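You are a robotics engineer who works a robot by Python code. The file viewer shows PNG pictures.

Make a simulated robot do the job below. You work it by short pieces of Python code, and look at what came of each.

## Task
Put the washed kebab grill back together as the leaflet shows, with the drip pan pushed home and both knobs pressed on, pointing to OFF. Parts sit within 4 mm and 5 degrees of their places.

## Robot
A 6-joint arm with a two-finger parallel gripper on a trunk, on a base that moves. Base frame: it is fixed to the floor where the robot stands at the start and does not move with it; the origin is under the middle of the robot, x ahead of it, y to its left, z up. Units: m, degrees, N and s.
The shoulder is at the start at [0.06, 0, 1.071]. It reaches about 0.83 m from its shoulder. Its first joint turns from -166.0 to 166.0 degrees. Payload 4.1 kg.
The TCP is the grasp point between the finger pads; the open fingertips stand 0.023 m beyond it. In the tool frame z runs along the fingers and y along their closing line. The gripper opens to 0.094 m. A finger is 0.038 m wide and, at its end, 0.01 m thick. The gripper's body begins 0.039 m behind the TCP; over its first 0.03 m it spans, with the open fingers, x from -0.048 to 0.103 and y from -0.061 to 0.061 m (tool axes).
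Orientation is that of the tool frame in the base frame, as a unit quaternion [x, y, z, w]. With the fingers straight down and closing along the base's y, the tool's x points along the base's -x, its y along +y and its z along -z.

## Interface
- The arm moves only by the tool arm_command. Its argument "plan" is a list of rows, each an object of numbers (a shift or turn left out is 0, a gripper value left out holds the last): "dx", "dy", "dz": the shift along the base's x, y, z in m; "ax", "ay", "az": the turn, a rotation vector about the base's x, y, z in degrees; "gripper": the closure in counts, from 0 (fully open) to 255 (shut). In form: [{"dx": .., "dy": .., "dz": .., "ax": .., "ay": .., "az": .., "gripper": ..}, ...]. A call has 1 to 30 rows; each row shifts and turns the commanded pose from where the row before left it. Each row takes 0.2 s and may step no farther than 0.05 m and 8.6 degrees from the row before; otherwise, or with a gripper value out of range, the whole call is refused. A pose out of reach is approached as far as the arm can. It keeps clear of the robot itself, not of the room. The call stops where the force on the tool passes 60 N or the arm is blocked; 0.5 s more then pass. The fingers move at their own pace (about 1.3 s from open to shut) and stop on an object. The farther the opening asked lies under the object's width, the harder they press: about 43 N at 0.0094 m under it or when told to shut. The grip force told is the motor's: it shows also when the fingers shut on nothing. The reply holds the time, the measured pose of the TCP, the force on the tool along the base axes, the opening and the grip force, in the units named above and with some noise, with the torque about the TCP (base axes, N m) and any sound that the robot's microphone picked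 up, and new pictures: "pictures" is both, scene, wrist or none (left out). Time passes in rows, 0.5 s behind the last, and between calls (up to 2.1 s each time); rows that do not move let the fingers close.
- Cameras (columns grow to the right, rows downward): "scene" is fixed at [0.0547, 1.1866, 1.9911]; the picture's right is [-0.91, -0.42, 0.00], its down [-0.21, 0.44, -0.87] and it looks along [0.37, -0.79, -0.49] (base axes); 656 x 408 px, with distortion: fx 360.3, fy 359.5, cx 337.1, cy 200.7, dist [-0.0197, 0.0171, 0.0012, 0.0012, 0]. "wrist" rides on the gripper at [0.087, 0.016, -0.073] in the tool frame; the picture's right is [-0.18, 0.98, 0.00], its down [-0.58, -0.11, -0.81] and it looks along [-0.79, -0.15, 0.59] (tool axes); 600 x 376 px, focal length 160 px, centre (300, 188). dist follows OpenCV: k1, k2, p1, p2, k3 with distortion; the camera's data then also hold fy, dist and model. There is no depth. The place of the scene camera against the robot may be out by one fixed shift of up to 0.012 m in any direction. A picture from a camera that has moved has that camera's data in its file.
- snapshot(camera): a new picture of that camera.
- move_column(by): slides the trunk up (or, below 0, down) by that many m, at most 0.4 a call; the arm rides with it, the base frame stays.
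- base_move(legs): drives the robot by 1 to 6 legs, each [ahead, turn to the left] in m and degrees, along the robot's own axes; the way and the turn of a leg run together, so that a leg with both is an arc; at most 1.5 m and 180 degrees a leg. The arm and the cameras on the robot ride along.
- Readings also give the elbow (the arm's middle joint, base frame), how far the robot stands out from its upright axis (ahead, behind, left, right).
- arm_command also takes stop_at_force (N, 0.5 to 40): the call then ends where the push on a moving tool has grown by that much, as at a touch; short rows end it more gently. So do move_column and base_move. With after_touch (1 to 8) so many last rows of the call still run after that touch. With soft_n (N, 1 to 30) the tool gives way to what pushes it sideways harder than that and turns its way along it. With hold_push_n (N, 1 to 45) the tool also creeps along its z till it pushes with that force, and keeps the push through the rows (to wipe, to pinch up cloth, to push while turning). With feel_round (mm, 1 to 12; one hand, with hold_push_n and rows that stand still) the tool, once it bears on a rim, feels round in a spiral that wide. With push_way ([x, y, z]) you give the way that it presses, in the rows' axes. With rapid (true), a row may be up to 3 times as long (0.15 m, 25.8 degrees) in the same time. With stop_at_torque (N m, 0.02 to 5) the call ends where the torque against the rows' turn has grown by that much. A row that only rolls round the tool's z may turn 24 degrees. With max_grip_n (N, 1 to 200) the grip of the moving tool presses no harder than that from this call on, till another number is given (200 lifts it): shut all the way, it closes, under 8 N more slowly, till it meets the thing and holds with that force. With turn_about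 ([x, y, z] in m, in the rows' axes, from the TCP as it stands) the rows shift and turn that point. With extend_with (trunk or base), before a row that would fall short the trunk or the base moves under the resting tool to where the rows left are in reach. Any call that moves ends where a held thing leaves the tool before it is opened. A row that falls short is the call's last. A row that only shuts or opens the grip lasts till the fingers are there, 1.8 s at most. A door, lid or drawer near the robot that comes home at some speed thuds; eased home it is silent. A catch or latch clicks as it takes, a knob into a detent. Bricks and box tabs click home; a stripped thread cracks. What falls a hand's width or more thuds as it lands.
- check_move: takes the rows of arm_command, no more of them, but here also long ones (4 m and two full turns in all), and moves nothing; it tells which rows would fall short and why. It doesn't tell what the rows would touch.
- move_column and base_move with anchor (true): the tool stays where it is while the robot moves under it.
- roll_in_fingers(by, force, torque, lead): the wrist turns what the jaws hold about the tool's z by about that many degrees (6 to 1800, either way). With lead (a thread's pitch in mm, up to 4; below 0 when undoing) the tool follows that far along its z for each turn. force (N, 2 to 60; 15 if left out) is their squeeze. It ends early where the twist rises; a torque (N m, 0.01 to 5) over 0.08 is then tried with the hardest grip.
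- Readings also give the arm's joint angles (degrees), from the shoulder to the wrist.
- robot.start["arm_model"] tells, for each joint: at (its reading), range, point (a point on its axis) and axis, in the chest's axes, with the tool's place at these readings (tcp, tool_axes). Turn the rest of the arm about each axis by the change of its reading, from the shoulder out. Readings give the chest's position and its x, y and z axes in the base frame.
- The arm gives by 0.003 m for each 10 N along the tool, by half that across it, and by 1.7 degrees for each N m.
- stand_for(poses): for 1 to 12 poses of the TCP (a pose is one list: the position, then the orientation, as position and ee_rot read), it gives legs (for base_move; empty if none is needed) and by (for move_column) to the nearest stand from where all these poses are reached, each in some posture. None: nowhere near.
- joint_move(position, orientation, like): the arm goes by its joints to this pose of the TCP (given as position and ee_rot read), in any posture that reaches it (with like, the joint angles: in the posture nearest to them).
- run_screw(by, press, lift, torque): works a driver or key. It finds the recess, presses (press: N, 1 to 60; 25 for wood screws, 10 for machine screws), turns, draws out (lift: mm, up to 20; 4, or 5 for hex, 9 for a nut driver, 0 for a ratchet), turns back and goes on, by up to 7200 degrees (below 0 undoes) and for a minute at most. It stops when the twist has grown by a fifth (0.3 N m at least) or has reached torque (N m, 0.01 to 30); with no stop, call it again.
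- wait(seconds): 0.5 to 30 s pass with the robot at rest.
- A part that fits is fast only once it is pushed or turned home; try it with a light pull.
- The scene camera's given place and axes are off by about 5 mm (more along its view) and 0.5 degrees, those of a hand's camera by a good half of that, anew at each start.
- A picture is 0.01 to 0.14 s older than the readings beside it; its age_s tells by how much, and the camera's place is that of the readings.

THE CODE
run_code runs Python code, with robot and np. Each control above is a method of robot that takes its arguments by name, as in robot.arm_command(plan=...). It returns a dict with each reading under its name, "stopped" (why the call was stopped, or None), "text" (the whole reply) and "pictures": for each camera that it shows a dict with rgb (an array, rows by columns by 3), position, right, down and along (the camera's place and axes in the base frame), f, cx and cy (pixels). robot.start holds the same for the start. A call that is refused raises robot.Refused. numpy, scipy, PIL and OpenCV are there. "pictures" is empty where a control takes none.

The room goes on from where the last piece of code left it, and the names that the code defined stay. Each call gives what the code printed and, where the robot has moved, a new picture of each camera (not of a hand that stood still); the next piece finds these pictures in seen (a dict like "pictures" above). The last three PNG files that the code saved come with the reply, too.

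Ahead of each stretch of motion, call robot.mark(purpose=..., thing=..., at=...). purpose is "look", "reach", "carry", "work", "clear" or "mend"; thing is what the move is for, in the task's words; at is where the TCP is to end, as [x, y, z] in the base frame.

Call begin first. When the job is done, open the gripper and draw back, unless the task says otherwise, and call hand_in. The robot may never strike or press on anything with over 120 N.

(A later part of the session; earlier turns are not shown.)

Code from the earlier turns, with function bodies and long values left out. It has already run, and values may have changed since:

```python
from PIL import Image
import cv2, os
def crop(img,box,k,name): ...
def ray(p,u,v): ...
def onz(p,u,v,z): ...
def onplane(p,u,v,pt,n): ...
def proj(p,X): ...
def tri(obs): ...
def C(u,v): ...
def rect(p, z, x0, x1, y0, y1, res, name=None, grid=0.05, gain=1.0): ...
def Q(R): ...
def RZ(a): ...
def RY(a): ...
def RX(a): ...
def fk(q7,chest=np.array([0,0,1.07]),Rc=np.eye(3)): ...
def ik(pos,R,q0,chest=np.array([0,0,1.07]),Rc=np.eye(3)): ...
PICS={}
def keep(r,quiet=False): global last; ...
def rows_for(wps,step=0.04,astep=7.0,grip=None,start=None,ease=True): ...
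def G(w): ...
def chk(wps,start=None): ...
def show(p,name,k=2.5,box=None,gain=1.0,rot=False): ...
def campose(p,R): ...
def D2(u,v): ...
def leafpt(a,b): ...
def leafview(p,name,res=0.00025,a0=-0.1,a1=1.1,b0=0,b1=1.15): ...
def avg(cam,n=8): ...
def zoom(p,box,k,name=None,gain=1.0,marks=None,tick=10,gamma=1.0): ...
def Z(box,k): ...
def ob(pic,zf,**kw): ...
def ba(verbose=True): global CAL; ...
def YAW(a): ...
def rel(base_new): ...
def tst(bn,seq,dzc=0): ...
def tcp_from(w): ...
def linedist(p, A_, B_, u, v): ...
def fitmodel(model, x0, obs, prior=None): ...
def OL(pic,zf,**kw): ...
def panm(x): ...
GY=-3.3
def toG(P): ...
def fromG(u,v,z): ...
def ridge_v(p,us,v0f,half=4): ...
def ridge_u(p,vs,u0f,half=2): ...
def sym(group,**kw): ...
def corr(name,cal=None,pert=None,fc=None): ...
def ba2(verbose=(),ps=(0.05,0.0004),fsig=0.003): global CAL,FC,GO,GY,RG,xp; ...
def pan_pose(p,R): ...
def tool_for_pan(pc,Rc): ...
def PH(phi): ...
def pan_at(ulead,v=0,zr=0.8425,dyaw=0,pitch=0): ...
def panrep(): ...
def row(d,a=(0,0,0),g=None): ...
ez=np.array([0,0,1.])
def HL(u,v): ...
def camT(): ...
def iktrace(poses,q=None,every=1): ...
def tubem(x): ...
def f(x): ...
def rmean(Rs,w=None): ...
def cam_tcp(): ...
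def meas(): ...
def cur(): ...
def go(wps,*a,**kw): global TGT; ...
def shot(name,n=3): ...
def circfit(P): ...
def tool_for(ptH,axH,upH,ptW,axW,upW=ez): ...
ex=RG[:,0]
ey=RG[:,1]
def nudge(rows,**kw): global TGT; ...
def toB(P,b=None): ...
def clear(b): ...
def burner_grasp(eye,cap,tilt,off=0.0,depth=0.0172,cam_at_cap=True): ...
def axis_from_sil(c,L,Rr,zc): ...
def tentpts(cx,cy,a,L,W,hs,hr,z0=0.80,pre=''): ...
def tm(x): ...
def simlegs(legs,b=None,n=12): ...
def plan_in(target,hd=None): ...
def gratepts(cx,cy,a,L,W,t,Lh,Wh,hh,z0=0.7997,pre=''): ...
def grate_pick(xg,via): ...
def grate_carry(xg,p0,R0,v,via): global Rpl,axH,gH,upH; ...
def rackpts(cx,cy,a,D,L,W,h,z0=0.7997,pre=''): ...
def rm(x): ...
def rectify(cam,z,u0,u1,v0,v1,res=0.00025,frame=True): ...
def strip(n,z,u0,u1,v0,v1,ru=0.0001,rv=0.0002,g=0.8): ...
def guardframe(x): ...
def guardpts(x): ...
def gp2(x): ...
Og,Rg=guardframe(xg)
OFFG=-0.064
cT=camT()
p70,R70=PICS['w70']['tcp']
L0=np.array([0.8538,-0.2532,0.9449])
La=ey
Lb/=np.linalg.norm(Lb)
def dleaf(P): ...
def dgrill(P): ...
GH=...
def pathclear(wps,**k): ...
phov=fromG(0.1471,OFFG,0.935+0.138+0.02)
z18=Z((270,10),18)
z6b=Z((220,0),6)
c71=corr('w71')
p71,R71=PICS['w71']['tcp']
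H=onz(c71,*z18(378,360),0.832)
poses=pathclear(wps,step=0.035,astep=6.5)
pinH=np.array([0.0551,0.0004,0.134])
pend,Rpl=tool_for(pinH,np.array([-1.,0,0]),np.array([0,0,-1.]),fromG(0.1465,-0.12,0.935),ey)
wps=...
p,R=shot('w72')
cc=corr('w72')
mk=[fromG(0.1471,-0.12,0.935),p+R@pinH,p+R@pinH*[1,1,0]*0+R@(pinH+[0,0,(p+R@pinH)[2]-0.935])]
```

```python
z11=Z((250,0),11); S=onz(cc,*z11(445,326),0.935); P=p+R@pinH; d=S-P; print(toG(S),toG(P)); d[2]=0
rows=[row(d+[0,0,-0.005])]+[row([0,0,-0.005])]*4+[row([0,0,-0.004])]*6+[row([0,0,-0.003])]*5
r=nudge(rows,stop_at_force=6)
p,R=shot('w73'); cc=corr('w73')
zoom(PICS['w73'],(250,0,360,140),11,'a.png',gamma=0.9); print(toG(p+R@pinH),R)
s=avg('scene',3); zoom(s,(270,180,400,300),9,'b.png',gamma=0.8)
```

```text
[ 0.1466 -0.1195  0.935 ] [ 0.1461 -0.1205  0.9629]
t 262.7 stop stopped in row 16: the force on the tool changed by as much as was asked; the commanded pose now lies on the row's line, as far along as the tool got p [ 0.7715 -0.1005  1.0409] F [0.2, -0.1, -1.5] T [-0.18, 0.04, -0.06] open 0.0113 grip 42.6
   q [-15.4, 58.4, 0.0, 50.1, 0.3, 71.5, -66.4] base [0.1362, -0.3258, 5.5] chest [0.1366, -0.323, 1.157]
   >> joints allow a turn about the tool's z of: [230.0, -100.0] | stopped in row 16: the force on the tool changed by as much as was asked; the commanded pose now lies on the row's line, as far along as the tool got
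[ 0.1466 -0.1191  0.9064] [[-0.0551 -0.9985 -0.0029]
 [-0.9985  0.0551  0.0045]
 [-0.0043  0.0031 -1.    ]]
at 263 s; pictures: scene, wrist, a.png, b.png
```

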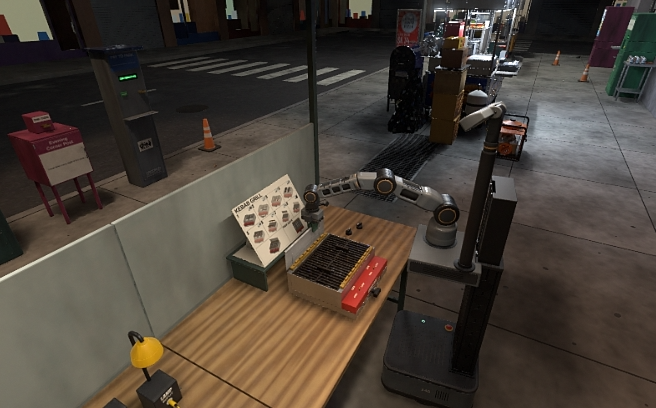

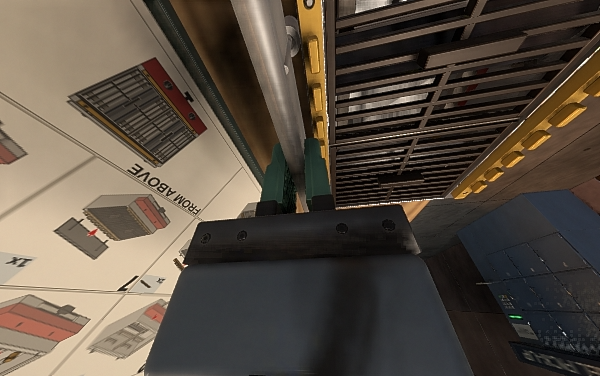

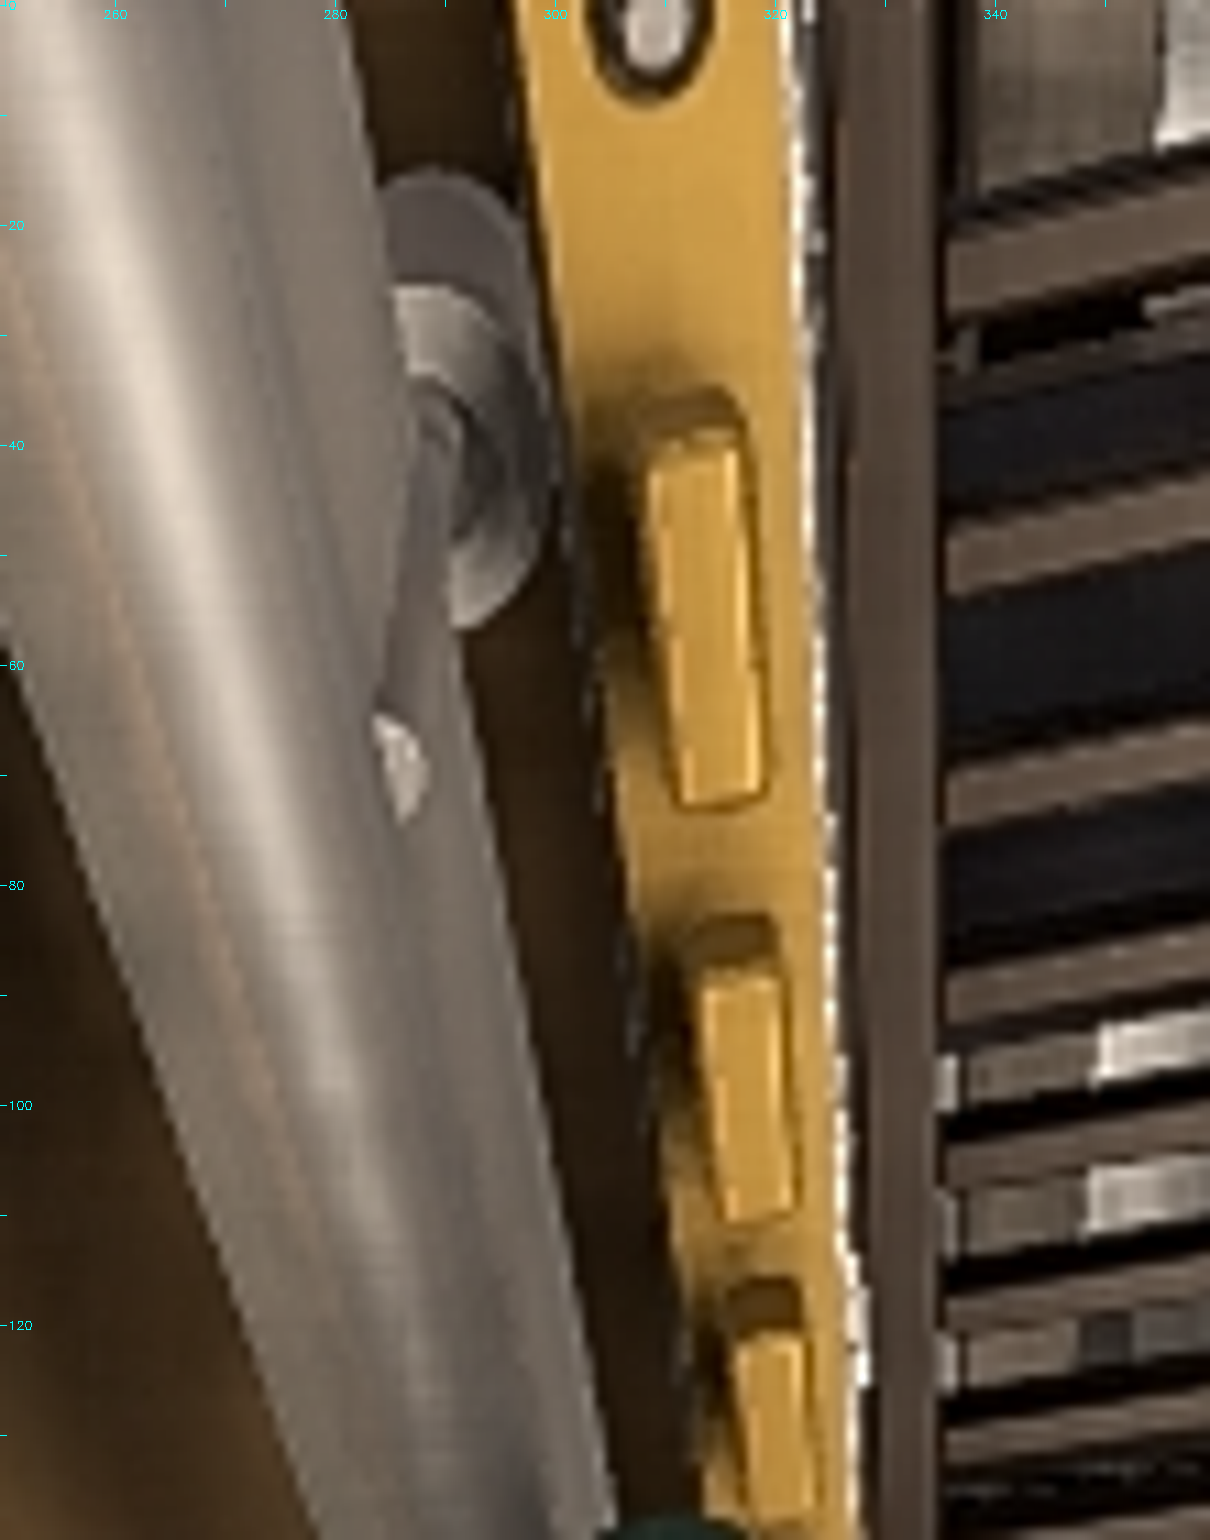

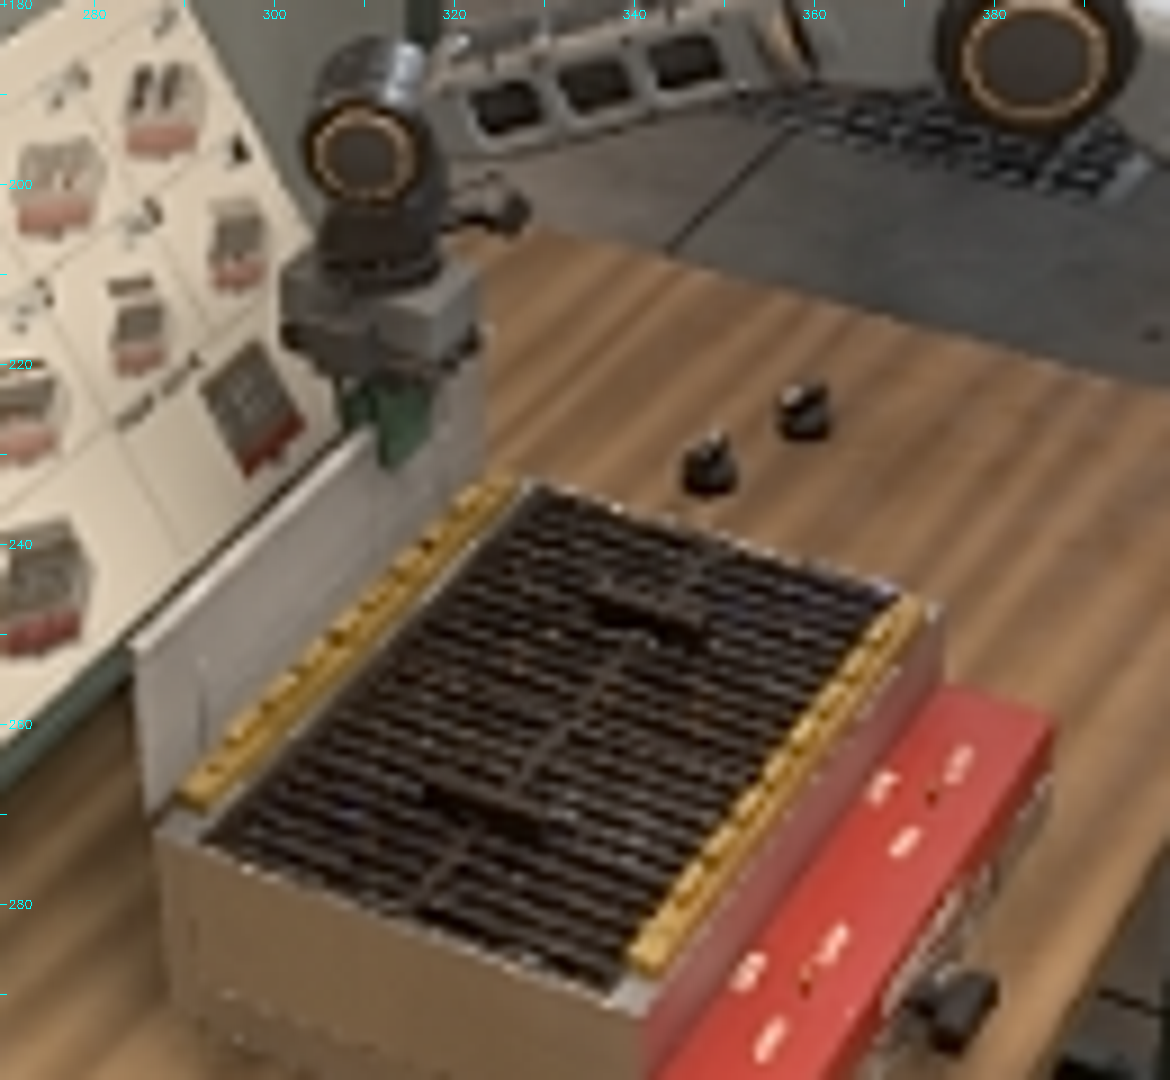

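```python
robot.mark(purpose='work',thing='wind guard',at=(p+[0,0,-0.001]).tolist())
r=nudge([row([0,0,-0.002])]*2+[row([0,0,0])]*2)
p,R=cur(); print(toG(p+R@pinH))
zoom(PICS['w68'],(85,25,235,95),12,'a.png',gamma=0.6)
zoom(PICS['w69'],(0,0,190,80),10,'b.png',gamma=0.6)
zoom(PICS['w67'],(140,80,255,130),15,'c.png',gamma=0.6)
```

```text
t 263.5 stop None p [ 0.7714 -0.1005  1.0409] F [-0.3, 0.3, 3.0] T [-0.17, 0.04, -0.09] open 0.0113 grip 42.7
   q [-15.4, 58.5, 0.0, 50.0, 0.3, 71.5, -66.4] base [0.1362, -0.3258, 5.5] chest [0.1361, -0.3231, 1.1571]
   >> mean force: [-0.41, -0.15, 3.68] | joints allow a turn about the tool's z of: [230.0, -100.0]
[ 0.1467 -0.1191  0.9065]
at 264 s; pictures: scene, wrist, a.png, b.png, c.png
```

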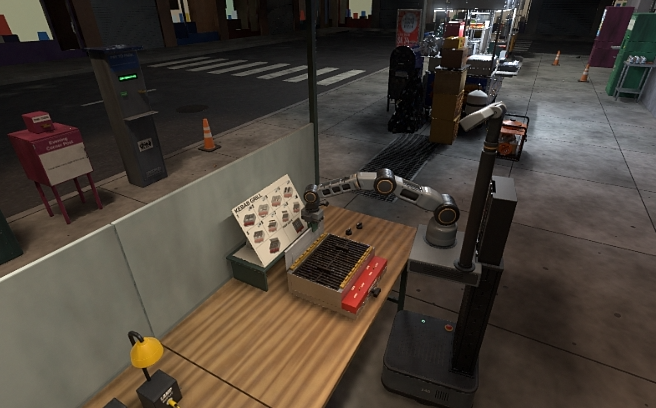

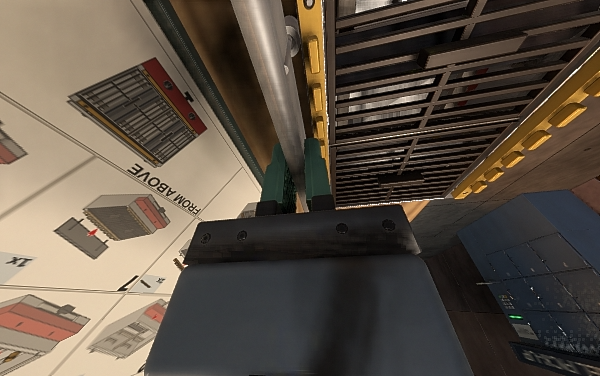

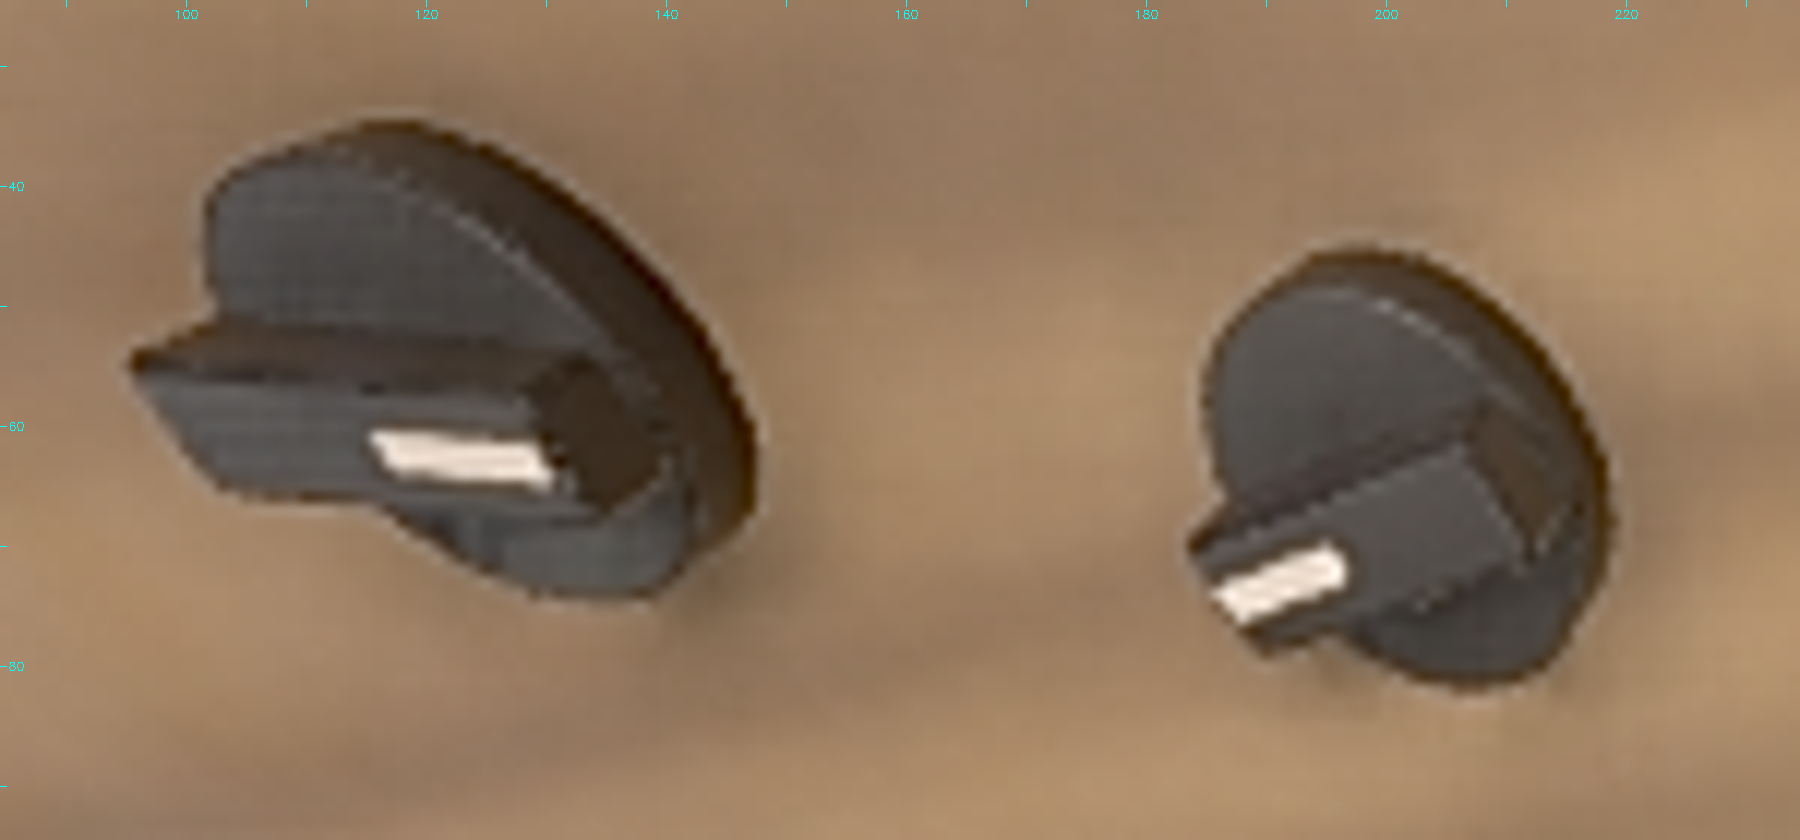

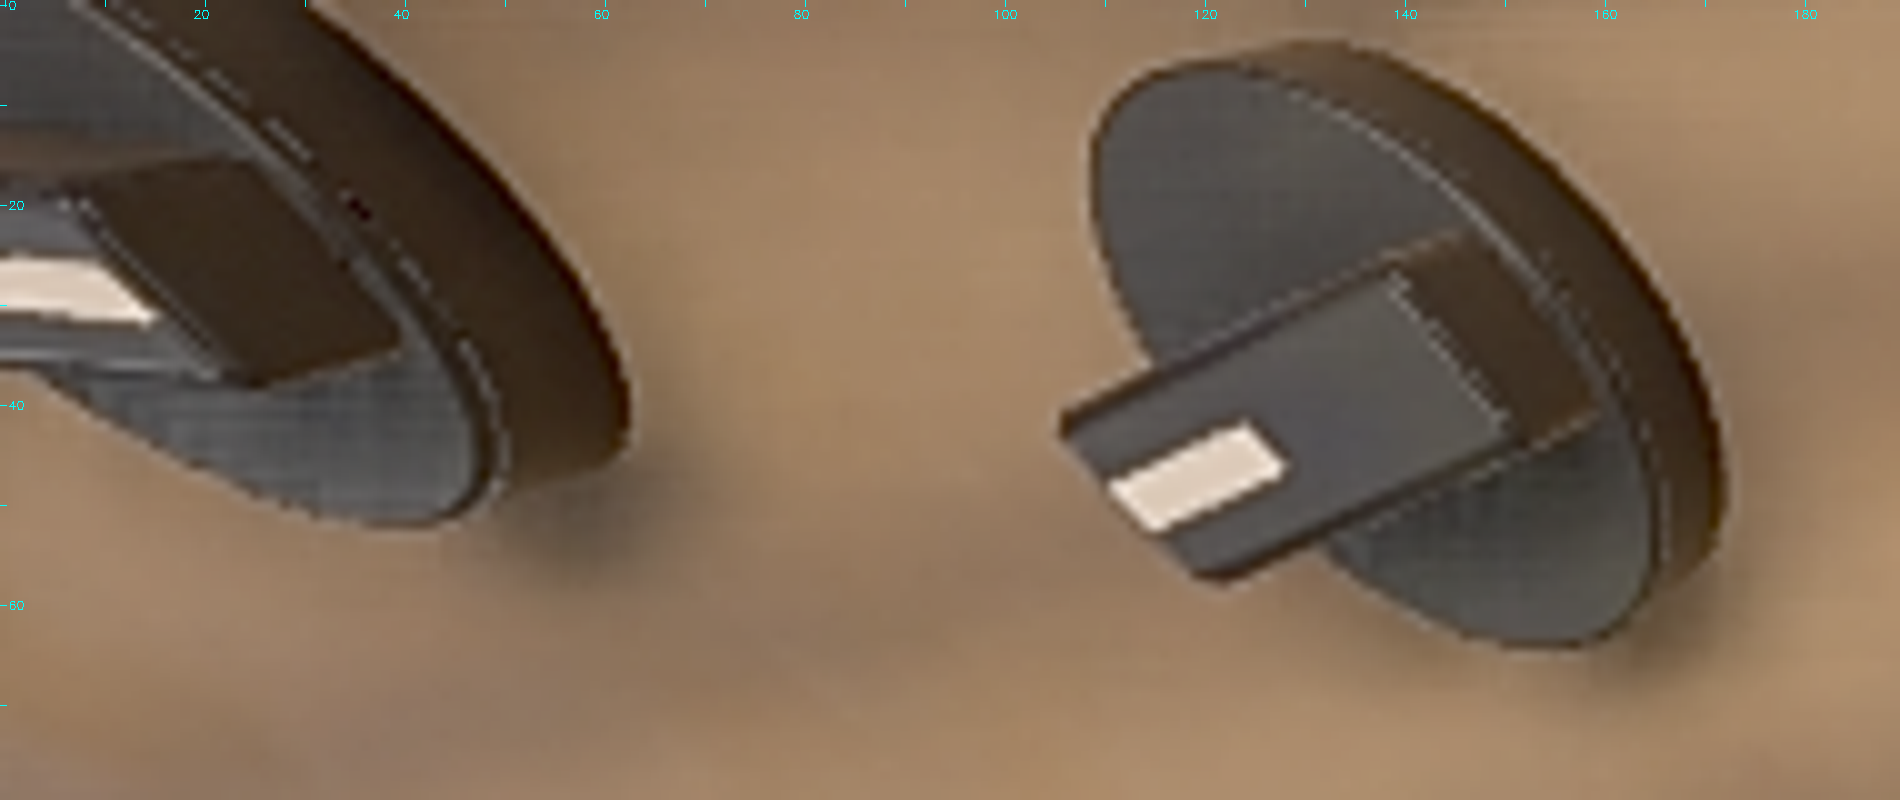

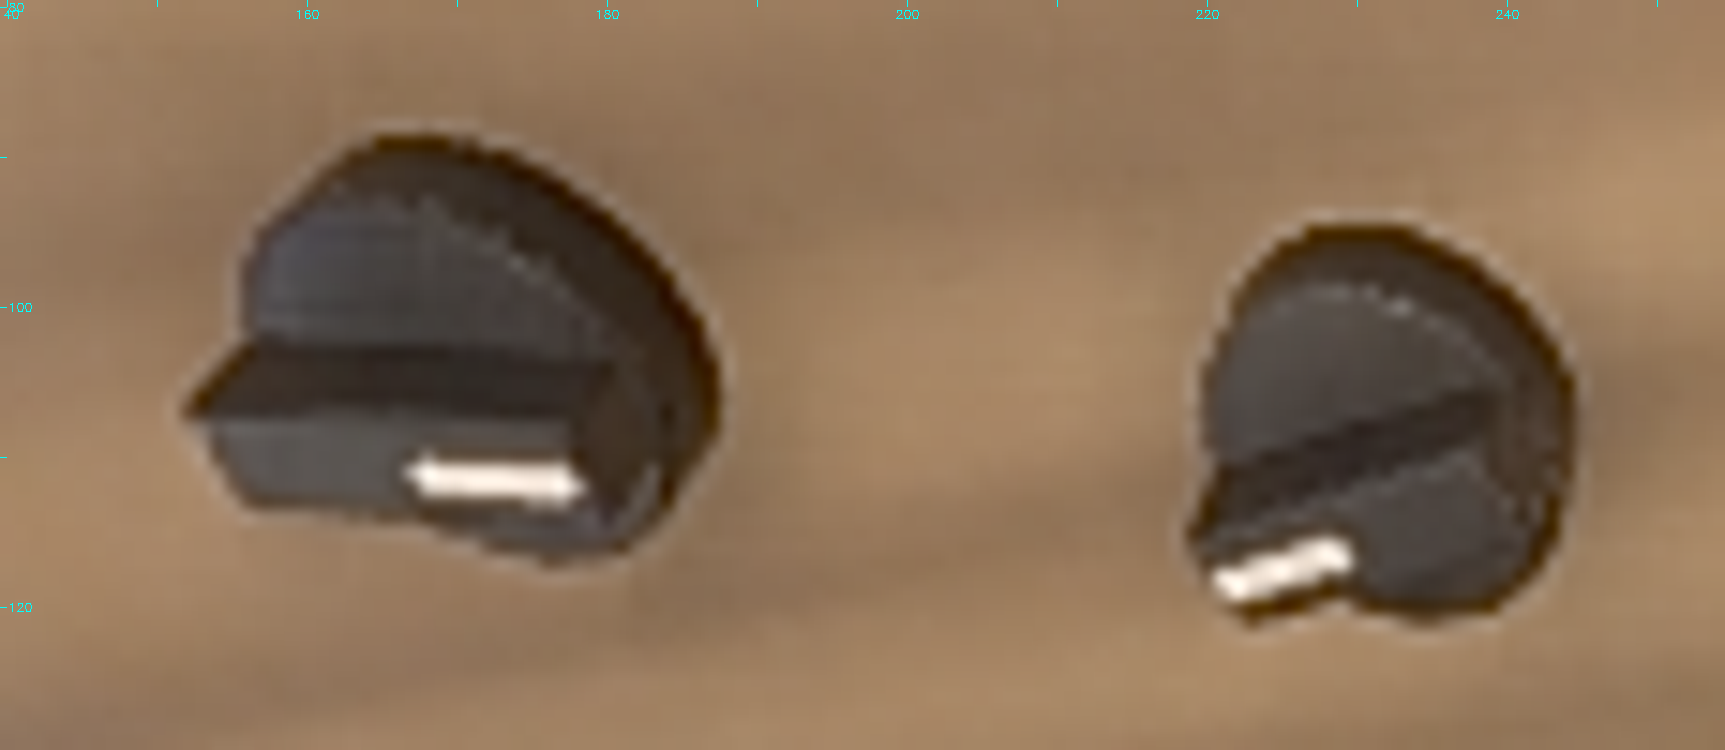

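```python
def knobpts(cx,cy,a,Lr,Wr,ht,hb,wi,wo,pre,z0=0.7997):
    R=RZ(np.degrees(a)); P=lambda u,v,z:np.array([cx,cy,z0+z])+R@[u,v,0]; m={}
    for e,su in (('p',1),('t',-1)):
        for s,sv in (('L',1),('R',-1)):
            m[pre+e+s]=P(su*Lr/2,sv*Wr/2,ht); m[pre+e+s+'b']=P(su*Lr/2,sv*Wr/2,hb)
    m[pre+'wo']=P(wo,0,ht+0.0005); m[pre+'wi']=P(wi,0,ht+0.0005); return m
def km(x): return {**knobpts(*x[:3],*x[6:],'A'),**knobpts(*x[3:6],*x[6:],'B')}
DK={'w69':((0,0),10,dict(ApR=(1058,425),ApL=(1218,583),AtR=(1385,272),AtL=(1515,435),Awo=(1130,508),Awi=(1267,443),AtRb=(1470,235),AtLb=(1598,410),BpL=(72,190),BpR=(245,385),Bwo=(128,293),BpLb=(255,158),BpRb=(402,350))),
'w68':((85,25),12,dict(ApR=(1187,548),ApL=(1265,658),AtR=(1463,442),AtL=(1535,558),Awo=(1226,607),Awi=(1341,560),BtL=(128,368),BtR=(222,490),BpL=(528,393),BpR=(603,516),Bwo=(546,463),Bwi=(378,449))),
'w67':((140,80),15,dict(Awo=(1218,588),Awi=(1348,551),Bwo=(578,484),Bwi=(413,474),BtL=(185,412),BtR=(243,508))),
'w54':((420,210),10,dict(Awo=(246,414),Awi=(360,410))),
'w53':((405,175),10,dict(Awo=(110,384),Awi=(199,374))),
'w59':((0,0),3,dict(Awo=(559,384),Awi=(580,404),Bwo=(514,266),Bwi=(494,233)))}
obsK=[(n,k,*Z(b,kk)(*v)) for n,(b,kk,d) in DK.items() for k,v in d.items()]
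xk=fitmodel(km,[0.72,-0.44,-1.4,0.69,-0.52,1.2,0.032,0.012,0.03,0.016,0.002,0.015],obsK)
print(np.degrees(xk[[2,5]]))
c69=corr('w69'); z10=Z((0,0),10)
top=[onz(c69,*z10(*q),0.7997+xk[9])[:2] for q in [(1090,160),(1200,62),(1400,150),(1560,320),(1660,520),(1640,610),(1540,650),(1400,600),(1120,310)]]
bot=[onz(c69,*z10(*q),0.7997)[:2] for q in [(1330,40),(1500,140),(1650,310),(1725,480)]]
print([round(np.linalg.norm(t-xk[:2]),4) for t in top],[round(np.linalg.norm(t-xk[:2]),4) for t in bot])
```

```text
x [ 0.7217 -0.435  -1.5511  0.6889 -0.5201  1.1953  0.0339  0.0104  0.0297  0.0159  0.0013  0.0159] 
sd [0.0001 0.0002 0.0065 0.0001 0.0003 0.0094 0.0003 0.0002 0.0003 0.0004 0.0003 0.0003] 
res [-0.7  0.2 -2.  -0.2 -0.2 -0.4  0.2  0.4  0.3 -0.4  0.3 -0.2  0.4 -0.1 -0.4 -1.3 -0.5  0.  -0.2 -0.3  0.6 -0.5 -0.6  0.1  0.2 -0.9 -0.1  1.1 -0.2
  0.8 -0.1  1.  -0.3  0.8  0.4  0.6  0.5  0.9 -0.2 -0.5 -0.6  0.1  0.2  1.6 -0.2  1.7  0.5  1.1  0.5  0.6  0.8  0.5  0.2  0.3  0.3  0.7  0.6  0.5
  0.2 -0.2  0.4  0.2  0.  -0.7 -0.7 -0.9  1.1 -0.1  0.5 -0.   0.4 -0.8  0.3 -0.3 -0.1 -0.3  0.7 -1.4]
[-88.8699  68.4829]
[np.float64(0.0177), np.float64(0.0189), np.float64(0.0191), np.float64(0.0187), np.float64(0.02), np.float64(0.0195), np.float64(0.0185), np.float64(0.0172), np.float64(0.0174)] [np.float64(0.0189), np.float64(0.0178), np.float64(0.0179), np.float64(0.0195)]
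at 264 s; pictures: none, as the robot has not moved
```

```python
ims=[]
for n in PICS:
    if n.startswith('w'):
        try:
            c_=corr(n)
            for s_ in (-0.08,0.08):
                X=fromG(-0.1747,s_,0.892); d=(X-c_['position'])@c_['along']; q=proj(c_,X)[0]; dist=np.linalg.norm(X-c_['position'])
                if d>0.02 and 15<q[0]<585 and 15<q[1]<360 and dist<0.26 and not (150<q[0]<450 and q[1]>215):
                    print(n,s_,round(dist,3),q.round()); x,y=int(q[0]),int(q[1])
                    im=zoom(PICS[n],(x-15,y-15,x+15,y+15),12,gamma=0.8,tick=100); cv2.putText(im,n+' '+str(s_),(10,340),0,0.6,(255,255,255),1); ims.append(im)
        except Exception as e: print(n,e)
while len(ims)%5: ims.append(np.zeros_like(ims[0]))
Image.fromarray(np.vstack([np.hstack(ims[i:i+5]) for i in range(0,min(len(ims),20),5)])).save('a.png')
zoom(PICS['w69'],(480,185,600,300),12,'b.png',gamma=0.9)
zoom(PICS['w71'],(420,240,530,335),12,'c.png',gamma=0.9)
```

```text
w12 -0.08 0.221 [497. 263.]
w14 0.08 0.222 [168.  38.]
w31 -0.08 0.241 [463.  37.]
w63 -0.08 0.202 [315. 109.]
w64 0.08 0.233 [345. 161.]
w65 0.08 0.232 [343. 165.]
w66 0.08 0.223 [346. 171.]
at 264 s; pictures: a.png, b.png, c.png
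```

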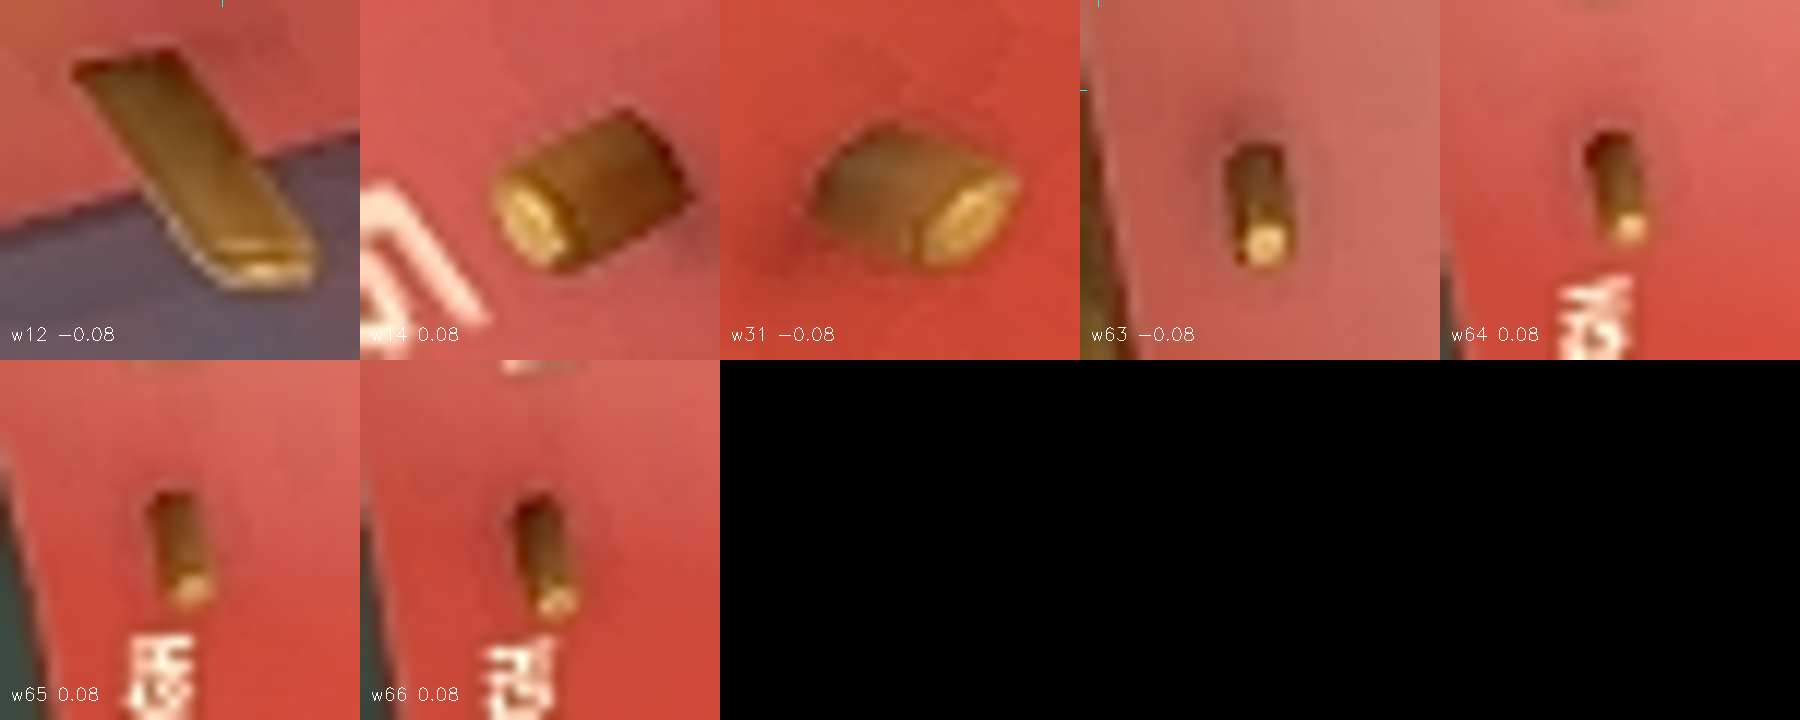

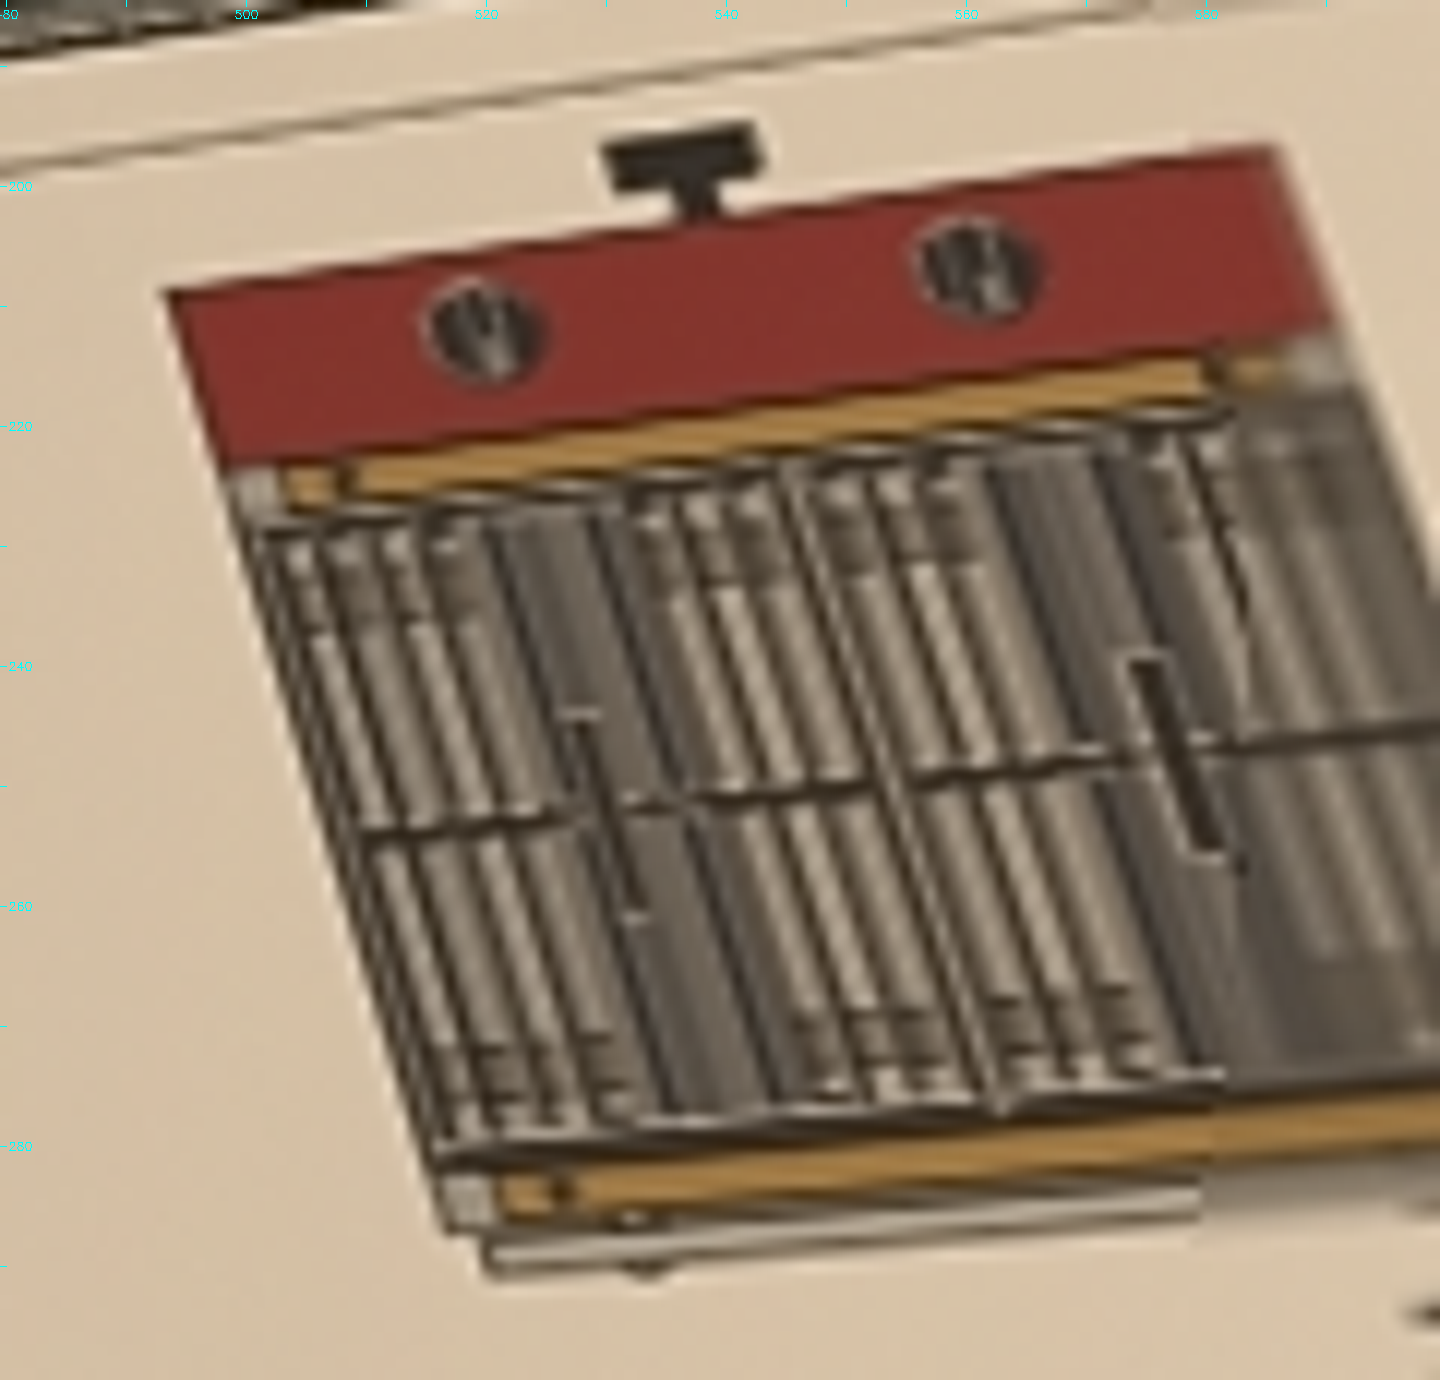

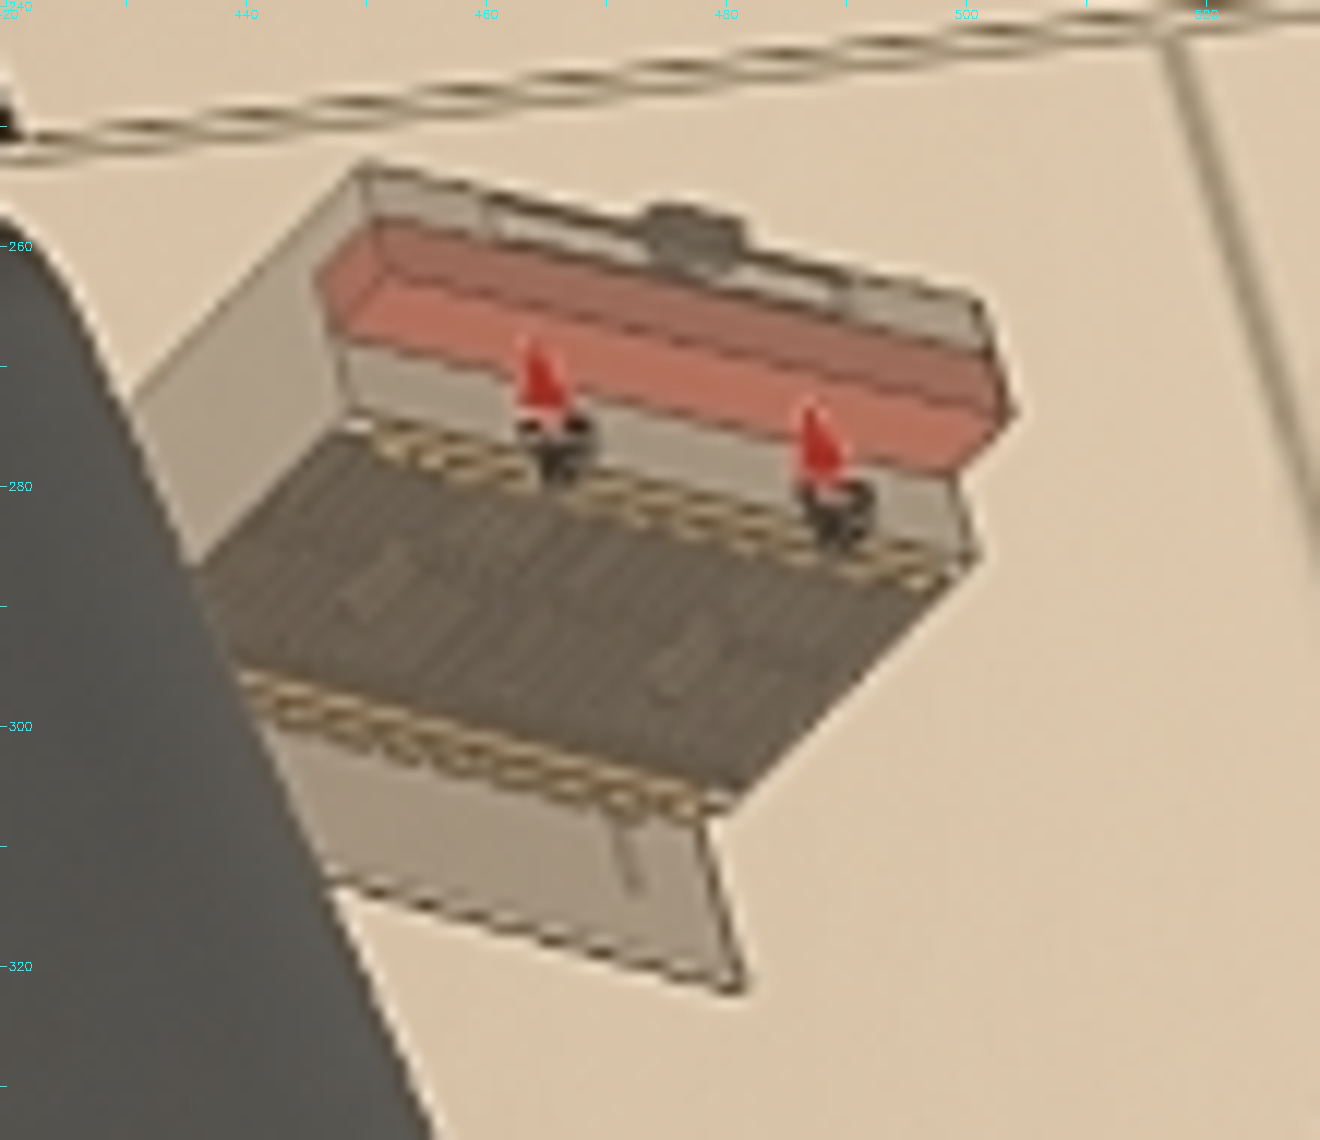

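```python
p,R=cur()
robot.mark(purpose='clear',thing='wind guard',at=(p+[0,0,0.045]).tolist())
r=nudge([row([0,0,0.001],g=G(0.036)),row([0,0,0]),row([0,0,0])])
p,R=cur()
kB=np.array([xk[3],xk[4],0.7997]); aB=np.degrees(xk[5]); RB=YAW(aB); HK=0.0415
robot.mark(purpose='reach',thing='knob',at=(kB+[0,0,HK]).tolist())
r=go([(p+[0,0,0.038],R),(p+[-0.02,-0.10,0.05],R),(np.array([0.71,-0.37,1.03]),YAW(76)),(kB+[0,0,HK+0.09]+RB@[-0.01,0,0],RB),(kB+[0,0,HK+0.035],RB)],step=0.04)
p,R=shot('w74'); cc=corr('w74'); m=km(xk)
zoom(PICS['w74'],(240,60,360,220),9,'a.png',gamma=0.6,marks=proj(cc,[v for k,v in m.items() if k[0]=='B']))
s=avg('scene',3); zoom(s,(270,200,400,320),9,'b.png',gamma=0.8)
```

```text
t 265.8 stop None p [ 0.7724 -0.1012  1.0369] F [-0.1, -0.1, 0.3] T [-0.03, -0.03, 0.02] open 0.0365 grip 0.1
   q [-15.4, 58.8, 0.0, 50.0, 0.2, 71.4, -66.4] base [0.1362, -0.3258, 5.5] chest [0.1364, -0.323, 1.157]
   >> mean force: [0.22, 0.01, -0.04] | joints allow a turn about the tool's z of: [230.0, -100.0]
t 269.3 stop None p [ 0.6907 -0.5215  0.8777] F [-0.5, -0.1, -0.3] T [0.03, 0.02, 0.02] open 0.0365 grip 0.0
   q [27.5, 59.3, 0.0, 80.0, 0.0, 40.7, -90.9] base [0.1362, -0.3258, 5.5] chest [0.1365, -0.3232, 1.157]
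   >> joints allow a turn about the tool's z of: [260.0, -80.0]
at 269 s; pictures: scene, wrist, a.png, b.png
```

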